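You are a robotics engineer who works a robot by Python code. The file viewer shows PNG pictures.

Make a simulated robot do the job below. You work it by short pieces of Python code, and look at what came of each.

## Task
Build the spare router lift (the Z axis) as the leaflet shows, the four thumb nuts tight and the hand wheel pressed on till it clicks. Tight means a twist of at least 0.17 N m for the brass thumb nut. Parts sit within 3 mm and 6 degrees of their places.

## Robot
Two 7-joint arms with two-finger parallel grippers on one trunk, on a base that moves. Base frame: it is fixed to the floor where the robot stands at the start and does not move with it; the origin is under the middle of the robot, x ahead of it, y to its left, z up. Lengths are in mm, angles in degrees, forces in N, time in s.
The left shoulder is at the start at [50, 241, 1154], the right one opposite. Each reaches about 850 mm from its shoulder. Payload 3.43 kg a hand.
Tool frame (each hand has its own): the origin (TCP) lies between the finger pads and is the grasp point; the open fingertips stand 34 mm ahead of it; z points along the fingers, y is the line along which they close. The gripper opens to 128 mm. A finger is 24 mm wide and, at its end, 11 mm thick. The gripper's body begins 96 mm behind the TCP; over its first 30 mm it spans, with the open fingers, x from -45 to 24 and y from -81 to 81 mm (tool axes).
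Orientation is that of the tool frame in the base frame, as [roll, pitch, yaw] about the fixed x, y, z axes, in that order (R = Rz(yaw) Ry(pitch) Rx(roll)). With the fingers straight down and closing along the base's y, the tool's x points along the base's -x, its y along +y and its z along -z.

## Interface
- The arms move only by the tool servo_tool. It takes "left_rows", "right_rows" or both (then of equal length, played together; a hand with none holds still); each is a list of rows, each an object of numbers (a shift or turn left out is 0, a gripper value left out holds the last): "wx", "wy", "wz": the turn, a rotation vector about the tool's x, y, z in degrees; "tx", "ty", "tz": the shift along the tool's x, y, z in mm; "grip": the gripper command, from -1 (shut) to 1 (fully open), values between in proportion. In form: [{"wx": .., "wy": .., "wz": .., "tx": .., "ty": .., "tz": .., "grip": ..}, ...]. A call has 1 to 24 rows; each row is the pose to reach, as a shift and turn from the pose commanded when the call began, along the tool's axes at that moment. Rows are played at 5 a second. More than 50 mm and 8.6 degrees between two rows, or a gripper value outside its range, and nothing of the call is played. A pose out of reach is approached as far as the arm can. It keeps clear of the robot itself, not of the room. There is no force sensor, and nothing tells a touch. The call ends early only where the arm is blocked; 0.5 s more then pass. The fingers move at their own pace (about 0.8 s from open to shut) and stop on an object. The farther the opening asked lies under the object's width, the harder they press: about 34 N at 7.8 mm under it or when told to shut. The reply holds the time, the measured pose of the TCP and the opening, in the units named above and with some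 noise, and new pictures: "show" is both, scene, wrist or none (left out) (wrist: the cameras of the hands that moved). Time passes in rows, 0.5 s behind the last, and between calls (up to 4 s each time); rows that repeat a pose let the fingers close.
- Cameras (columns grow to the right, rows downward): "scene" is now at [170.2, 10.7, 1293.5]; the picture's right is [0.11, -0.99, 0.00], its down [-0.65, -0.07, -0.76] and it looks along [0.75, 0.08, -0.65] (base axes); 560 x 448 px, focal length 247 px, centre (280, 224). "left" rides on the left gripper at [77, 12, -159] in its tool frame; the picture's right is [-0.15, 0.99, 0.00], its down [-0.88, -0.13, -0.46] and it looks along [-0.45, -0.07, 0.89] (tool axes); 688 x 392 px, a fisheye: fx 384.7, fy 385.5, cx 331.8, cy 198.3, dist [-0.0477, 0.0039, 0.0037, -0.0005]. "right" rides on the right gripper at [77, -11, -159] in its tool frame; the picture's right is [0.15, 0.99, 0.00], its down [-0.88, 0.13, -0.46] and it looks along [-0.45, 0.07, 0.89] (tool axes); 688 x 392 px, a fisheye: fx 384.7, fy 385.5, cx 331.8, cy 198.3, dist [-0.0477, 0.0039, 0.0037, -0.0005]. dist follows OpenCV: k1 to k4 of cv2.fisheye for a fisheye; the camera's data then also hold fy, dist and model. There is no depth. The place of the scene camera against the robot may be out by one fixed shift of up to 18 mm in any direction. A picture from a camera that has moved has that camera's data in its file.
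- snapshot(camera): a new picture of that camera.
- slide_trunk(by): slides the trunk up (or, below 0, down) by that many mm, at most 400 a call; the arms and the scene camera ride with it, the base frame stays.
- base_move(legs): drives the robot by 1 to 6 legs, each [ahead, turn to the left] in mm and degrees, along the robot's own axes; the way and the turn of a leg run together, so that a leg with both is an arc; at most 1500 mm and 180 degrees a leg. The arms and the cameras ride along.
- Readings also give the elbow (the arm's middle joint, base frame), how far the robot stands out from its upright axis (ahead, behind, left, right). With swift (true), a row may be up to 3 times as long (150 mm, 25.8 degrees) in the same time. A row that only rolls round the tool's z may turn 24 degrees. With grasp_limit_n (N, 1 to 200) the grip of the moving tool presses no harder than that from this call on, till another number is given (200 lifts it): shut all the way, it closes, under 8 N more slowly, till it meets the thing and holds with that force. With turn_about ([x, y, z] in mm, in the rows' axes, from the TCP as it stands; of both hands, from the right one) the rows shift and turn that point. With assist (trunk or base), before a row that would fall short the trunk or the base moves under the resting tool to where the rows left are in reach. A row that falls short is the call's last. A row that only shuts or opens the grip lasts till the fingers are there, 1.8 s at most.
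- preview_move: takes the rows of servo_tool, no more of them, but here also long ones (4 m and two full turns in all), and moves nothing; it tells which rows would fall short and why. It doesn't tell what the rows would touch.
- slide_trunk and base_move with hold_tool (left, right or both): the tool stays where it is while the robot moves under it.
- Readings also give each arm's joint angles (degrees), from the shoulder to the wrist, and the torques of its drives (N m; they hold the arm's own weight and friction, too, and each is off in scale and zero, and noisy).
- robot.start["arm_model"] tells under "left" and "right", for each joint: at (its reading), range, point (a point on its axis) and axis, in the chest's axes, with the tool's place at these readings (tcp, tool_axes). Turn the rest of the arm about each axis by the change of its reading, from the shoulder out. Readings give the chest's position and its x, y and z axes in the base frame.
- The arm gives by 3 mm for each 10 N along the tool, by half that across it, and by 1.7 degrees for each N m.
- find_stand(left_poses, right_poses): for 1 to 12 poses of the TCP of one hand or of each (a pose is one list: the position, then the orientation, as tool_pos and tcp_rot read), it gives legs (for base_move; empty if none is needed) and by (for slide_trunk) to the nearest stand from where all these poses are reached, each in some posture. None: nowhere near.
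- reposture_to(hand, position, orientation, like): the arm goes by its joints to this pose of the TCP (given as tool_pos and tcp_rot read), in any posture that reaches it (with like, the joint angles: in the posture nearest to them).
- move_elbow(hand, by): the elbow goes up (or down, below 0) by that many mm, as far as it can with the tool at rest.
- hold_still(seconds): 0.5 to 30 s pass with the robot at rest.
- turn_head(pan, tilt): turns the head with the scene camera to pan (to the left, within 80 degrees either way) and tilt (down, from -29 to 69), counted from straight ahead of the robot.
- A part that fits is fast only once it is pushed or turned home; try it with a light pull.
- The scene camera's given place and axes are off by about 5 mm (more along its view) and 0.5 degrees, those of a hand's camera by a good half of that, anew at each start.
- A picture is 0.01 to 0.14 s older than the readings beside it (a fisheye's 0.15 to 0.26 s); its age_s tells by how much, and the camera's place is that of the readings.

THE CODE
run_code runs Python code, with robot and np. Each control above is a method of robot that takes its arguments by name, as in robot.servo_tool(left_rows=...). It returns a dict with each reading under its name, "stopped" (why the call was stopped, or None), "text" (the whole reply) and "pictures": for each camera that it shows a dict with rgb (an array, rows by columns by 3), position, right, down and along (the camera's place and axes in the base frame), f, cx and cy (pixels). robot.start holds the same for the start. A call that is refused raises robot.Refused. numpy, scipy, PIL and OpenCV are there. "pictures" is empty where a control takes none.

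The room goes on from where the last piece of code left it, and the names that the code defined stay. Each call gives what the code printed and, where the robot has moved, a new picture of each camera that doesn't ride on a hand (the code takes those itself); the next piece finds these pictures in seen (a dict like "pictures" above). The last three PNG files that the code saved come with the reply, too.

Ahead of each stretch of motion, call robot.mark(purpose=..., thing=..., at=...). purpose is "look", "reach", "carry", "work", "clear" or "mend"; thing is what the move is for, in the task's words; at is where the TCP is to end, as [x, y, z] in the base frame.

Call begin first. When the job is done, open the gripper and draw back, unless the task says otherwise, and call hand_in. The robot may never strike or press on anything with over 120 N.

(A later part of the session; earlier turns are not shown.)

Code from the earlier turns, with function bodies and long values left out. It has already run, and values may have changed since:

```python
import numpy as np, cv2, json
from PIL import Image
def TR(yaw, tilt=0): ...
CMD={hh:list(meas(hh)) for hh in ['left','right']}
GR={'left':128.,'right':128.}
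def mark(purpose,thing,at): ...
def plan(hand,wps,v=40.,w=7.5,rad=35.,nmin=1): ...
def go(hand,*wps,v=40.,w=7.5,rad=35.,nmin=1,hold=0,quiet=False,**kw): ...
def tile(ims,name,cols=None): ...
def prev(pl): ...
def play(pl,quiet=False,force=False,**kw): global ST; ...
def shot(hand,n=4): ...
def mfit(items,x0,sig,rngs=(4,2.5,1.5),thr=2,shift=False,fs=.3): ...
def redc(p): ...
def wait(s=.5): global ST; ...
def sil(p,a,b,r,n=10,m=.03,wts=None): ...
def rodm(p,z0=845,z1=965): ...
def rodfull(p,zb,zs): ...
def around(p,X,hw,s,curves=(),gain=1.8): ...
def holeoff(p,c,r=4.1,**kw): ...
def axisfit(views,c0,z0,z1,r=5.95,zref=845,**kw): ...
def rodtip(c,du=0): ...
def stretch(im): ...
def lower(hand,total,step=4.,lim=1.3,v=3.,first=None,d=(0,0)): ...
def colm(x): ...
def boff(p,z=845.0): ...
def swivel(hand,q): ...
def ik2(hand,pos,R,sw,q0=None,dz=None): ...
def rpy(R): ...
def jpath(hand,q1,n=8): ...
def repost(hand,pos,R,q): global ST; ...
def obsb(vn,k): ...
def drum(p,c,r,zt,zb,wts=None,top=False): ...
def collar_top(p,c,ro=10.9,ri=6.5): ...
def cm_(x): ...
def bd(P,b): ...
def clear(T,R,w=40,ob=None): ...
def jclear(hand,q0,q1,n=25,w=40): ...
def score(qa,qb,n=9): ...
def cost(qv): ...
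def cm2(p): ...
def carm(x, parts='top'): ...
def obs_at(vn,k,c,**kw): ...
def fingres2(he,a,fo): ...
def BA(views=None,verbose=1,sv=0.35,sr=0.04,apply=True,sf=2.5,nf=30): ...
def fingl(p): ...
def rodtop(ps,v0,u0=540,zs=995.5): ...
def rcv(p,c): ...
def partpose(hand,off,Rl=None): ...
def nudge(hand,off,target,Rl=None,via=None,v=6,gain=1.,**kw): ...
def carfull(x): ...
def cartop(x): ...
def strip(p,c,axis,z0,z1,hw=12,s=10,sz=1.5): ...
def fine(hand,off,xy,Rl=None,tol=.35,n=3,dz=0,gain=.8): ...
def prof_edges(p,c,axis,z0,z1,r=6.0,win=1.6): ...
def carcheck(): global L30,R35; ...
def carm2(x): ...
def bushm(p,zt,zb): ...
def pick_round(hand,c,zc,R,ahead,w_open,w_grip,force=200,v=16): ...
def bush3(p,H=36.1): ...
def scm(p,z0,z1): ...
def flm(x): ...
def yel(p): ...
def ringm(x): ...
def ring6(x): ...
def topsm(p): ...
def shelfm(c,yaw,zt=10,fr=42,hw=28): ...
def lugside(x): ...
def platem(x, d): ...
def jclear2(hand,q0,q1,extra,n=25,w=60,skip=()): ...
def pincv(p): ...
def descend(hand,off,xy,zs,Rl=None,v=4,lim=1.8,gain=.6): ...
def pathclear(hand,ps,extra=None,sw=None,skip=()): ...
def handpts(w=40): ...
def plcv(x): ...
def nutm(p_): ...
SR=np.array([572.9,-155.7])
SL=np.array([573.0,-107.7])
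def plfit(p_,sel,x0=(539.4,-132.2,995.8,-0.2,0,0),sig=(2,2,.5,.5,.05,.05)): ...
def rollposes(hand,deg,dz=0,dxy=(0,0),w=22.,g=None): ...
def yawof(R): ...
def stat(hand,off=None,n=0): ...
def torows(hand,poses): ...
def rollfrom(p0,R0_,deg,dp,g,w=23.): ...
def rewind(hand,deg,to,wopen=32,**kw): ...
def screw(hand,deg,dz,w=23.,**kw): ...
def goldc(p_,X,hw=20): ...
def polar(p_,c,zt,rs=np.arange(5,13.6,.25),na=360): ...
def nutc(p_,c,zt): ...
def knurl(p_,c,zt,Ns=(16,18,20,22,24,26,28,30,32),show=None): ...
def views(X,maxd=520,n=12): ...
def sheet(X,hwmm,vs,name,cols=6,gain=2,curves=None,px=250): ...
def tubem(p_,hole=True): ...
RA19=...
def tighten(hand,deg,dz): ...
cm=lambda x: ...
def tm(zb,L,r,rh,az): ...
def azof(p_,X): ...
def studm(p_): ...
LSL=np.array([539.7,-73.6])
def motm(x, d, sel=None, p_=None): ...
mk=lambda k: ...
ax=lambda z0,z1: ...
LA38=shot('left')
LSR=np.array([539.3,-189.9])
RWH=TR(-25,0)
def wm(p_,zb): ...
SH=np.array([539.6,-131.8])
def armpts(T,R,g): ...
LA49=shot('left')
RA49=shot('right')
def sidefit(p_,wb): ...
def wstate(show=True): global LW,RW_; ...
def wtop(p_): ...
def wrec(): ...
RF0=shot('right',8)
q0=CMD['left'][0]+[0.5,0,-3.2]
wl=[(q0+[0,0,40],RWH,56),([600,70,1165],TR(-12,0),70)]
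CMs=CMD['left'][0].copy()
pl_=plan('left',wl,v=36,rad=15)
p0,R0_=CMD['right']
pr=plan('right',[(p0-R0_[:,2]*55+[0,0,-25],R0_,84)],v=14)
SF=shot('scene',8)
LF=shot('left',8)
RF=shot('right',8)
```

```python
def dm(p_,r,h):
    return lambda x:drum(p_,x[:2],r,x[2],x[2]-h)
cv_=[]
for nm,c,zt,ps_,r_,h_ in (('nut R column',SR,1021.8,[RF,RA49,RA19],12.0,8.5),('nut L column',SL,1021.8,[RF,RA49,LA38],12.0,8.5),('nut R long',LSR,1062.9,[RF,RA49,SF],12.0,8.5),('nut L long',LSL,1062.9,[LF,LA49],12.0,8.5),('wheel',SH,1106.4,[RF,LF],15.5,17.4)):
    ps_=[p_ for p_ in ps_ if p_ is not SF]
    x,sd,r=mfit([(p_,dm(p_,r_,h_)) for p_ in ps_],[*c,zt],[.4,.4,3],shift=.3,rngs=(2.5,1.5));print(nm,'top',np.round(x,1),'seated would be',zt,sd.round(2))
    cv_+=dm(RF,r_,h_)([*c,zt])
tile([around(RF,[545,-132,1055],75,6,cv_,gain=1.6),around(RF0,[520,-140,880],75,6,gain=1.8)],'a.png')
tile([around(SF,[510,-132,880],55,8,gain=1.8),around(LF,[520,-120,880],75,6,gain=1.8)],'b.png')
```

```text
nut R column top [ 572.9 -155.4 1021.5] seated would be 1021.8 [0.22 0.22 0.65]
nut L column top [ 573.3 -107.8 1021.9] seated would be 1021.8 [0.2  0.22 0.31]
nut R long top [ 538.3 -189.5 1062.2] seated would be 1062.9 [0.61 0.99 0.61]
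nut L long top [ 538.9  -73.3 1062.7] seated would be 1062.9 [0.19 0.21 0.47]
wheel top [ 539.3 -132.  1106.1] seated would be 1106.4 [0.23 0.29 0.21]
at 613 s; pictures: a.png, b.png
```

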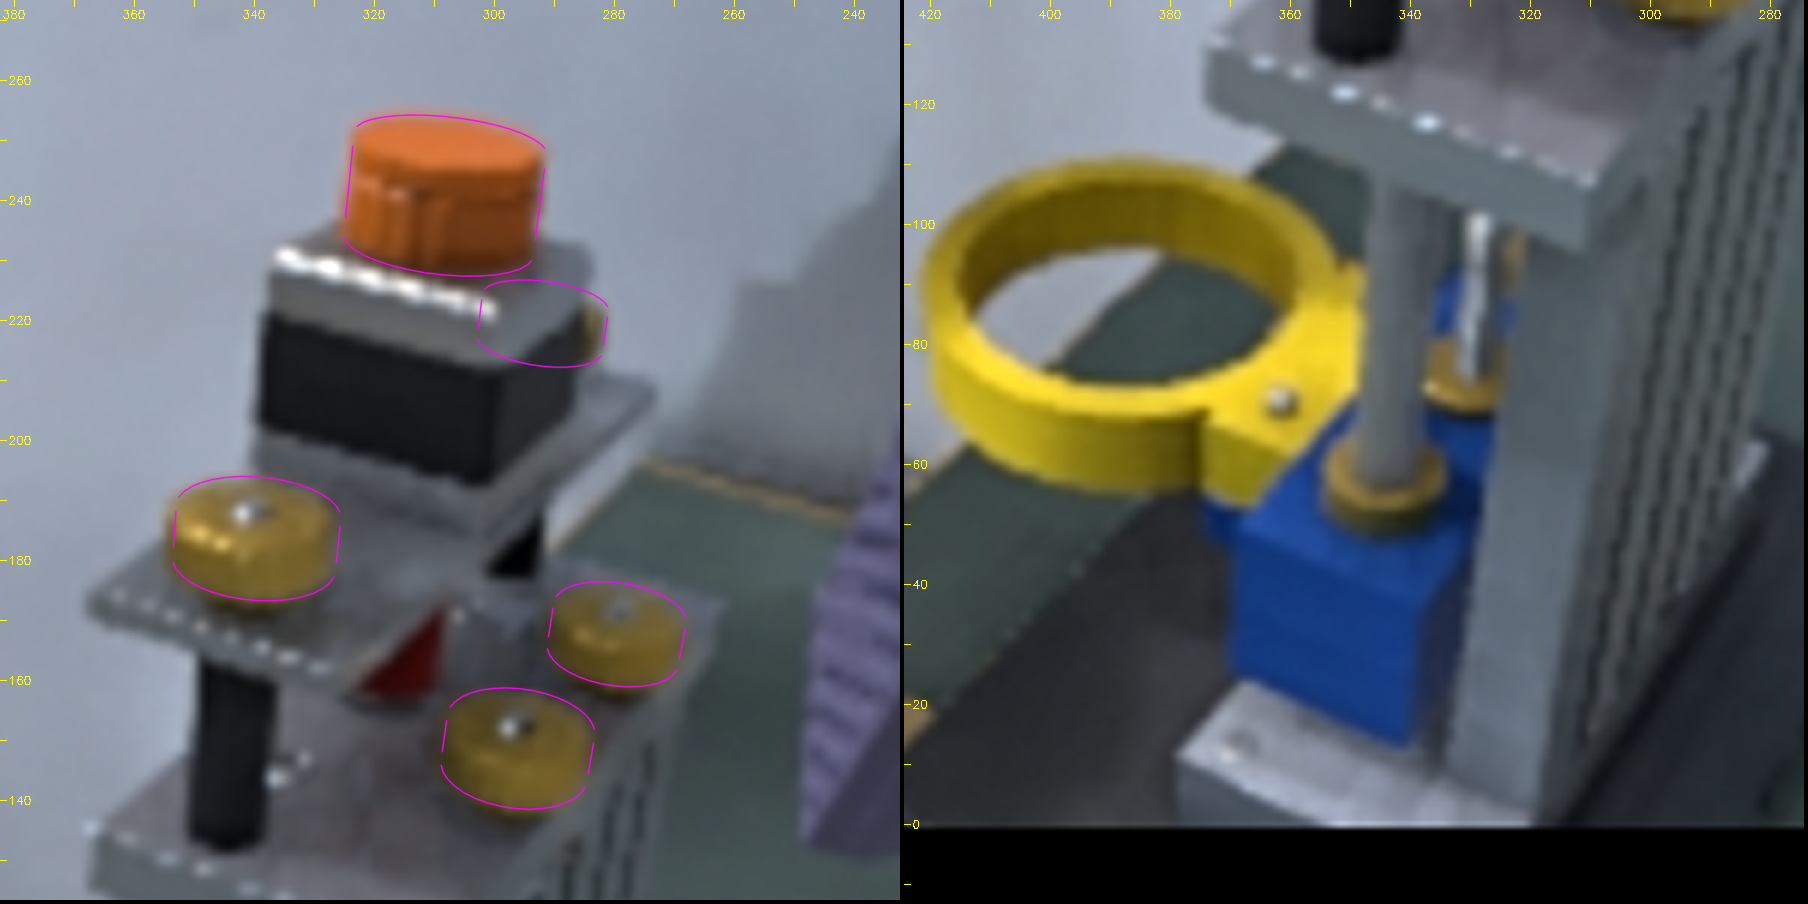

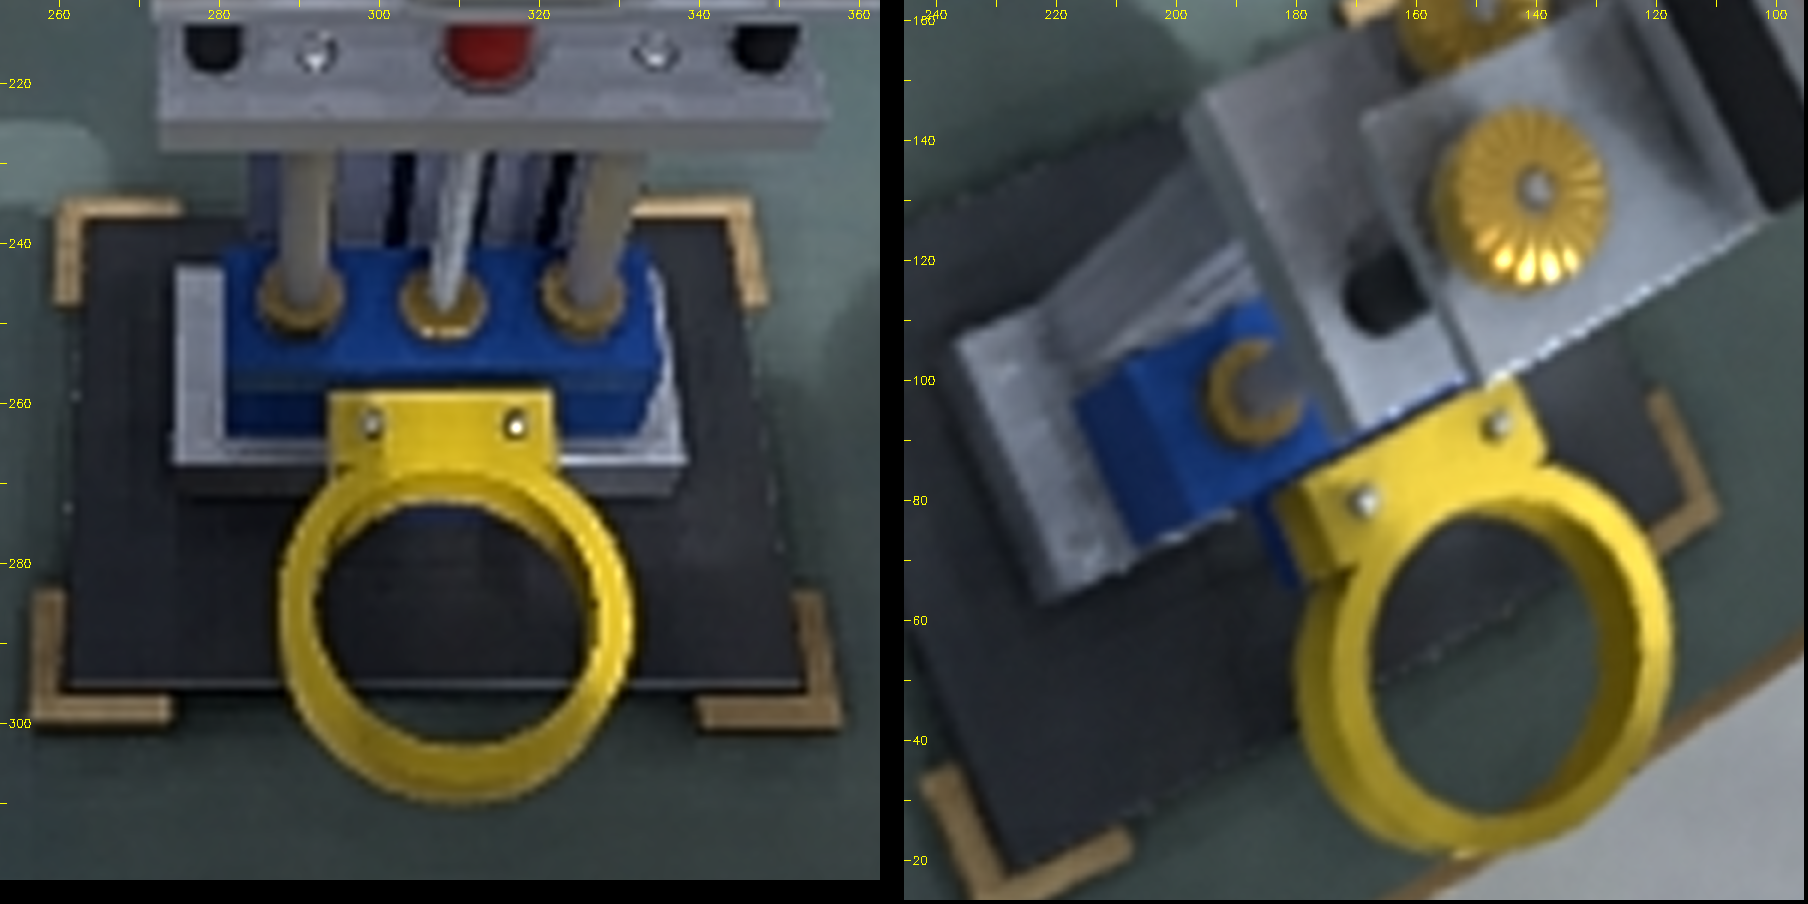

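Request:
hand_in()

```text
Handed in.
```

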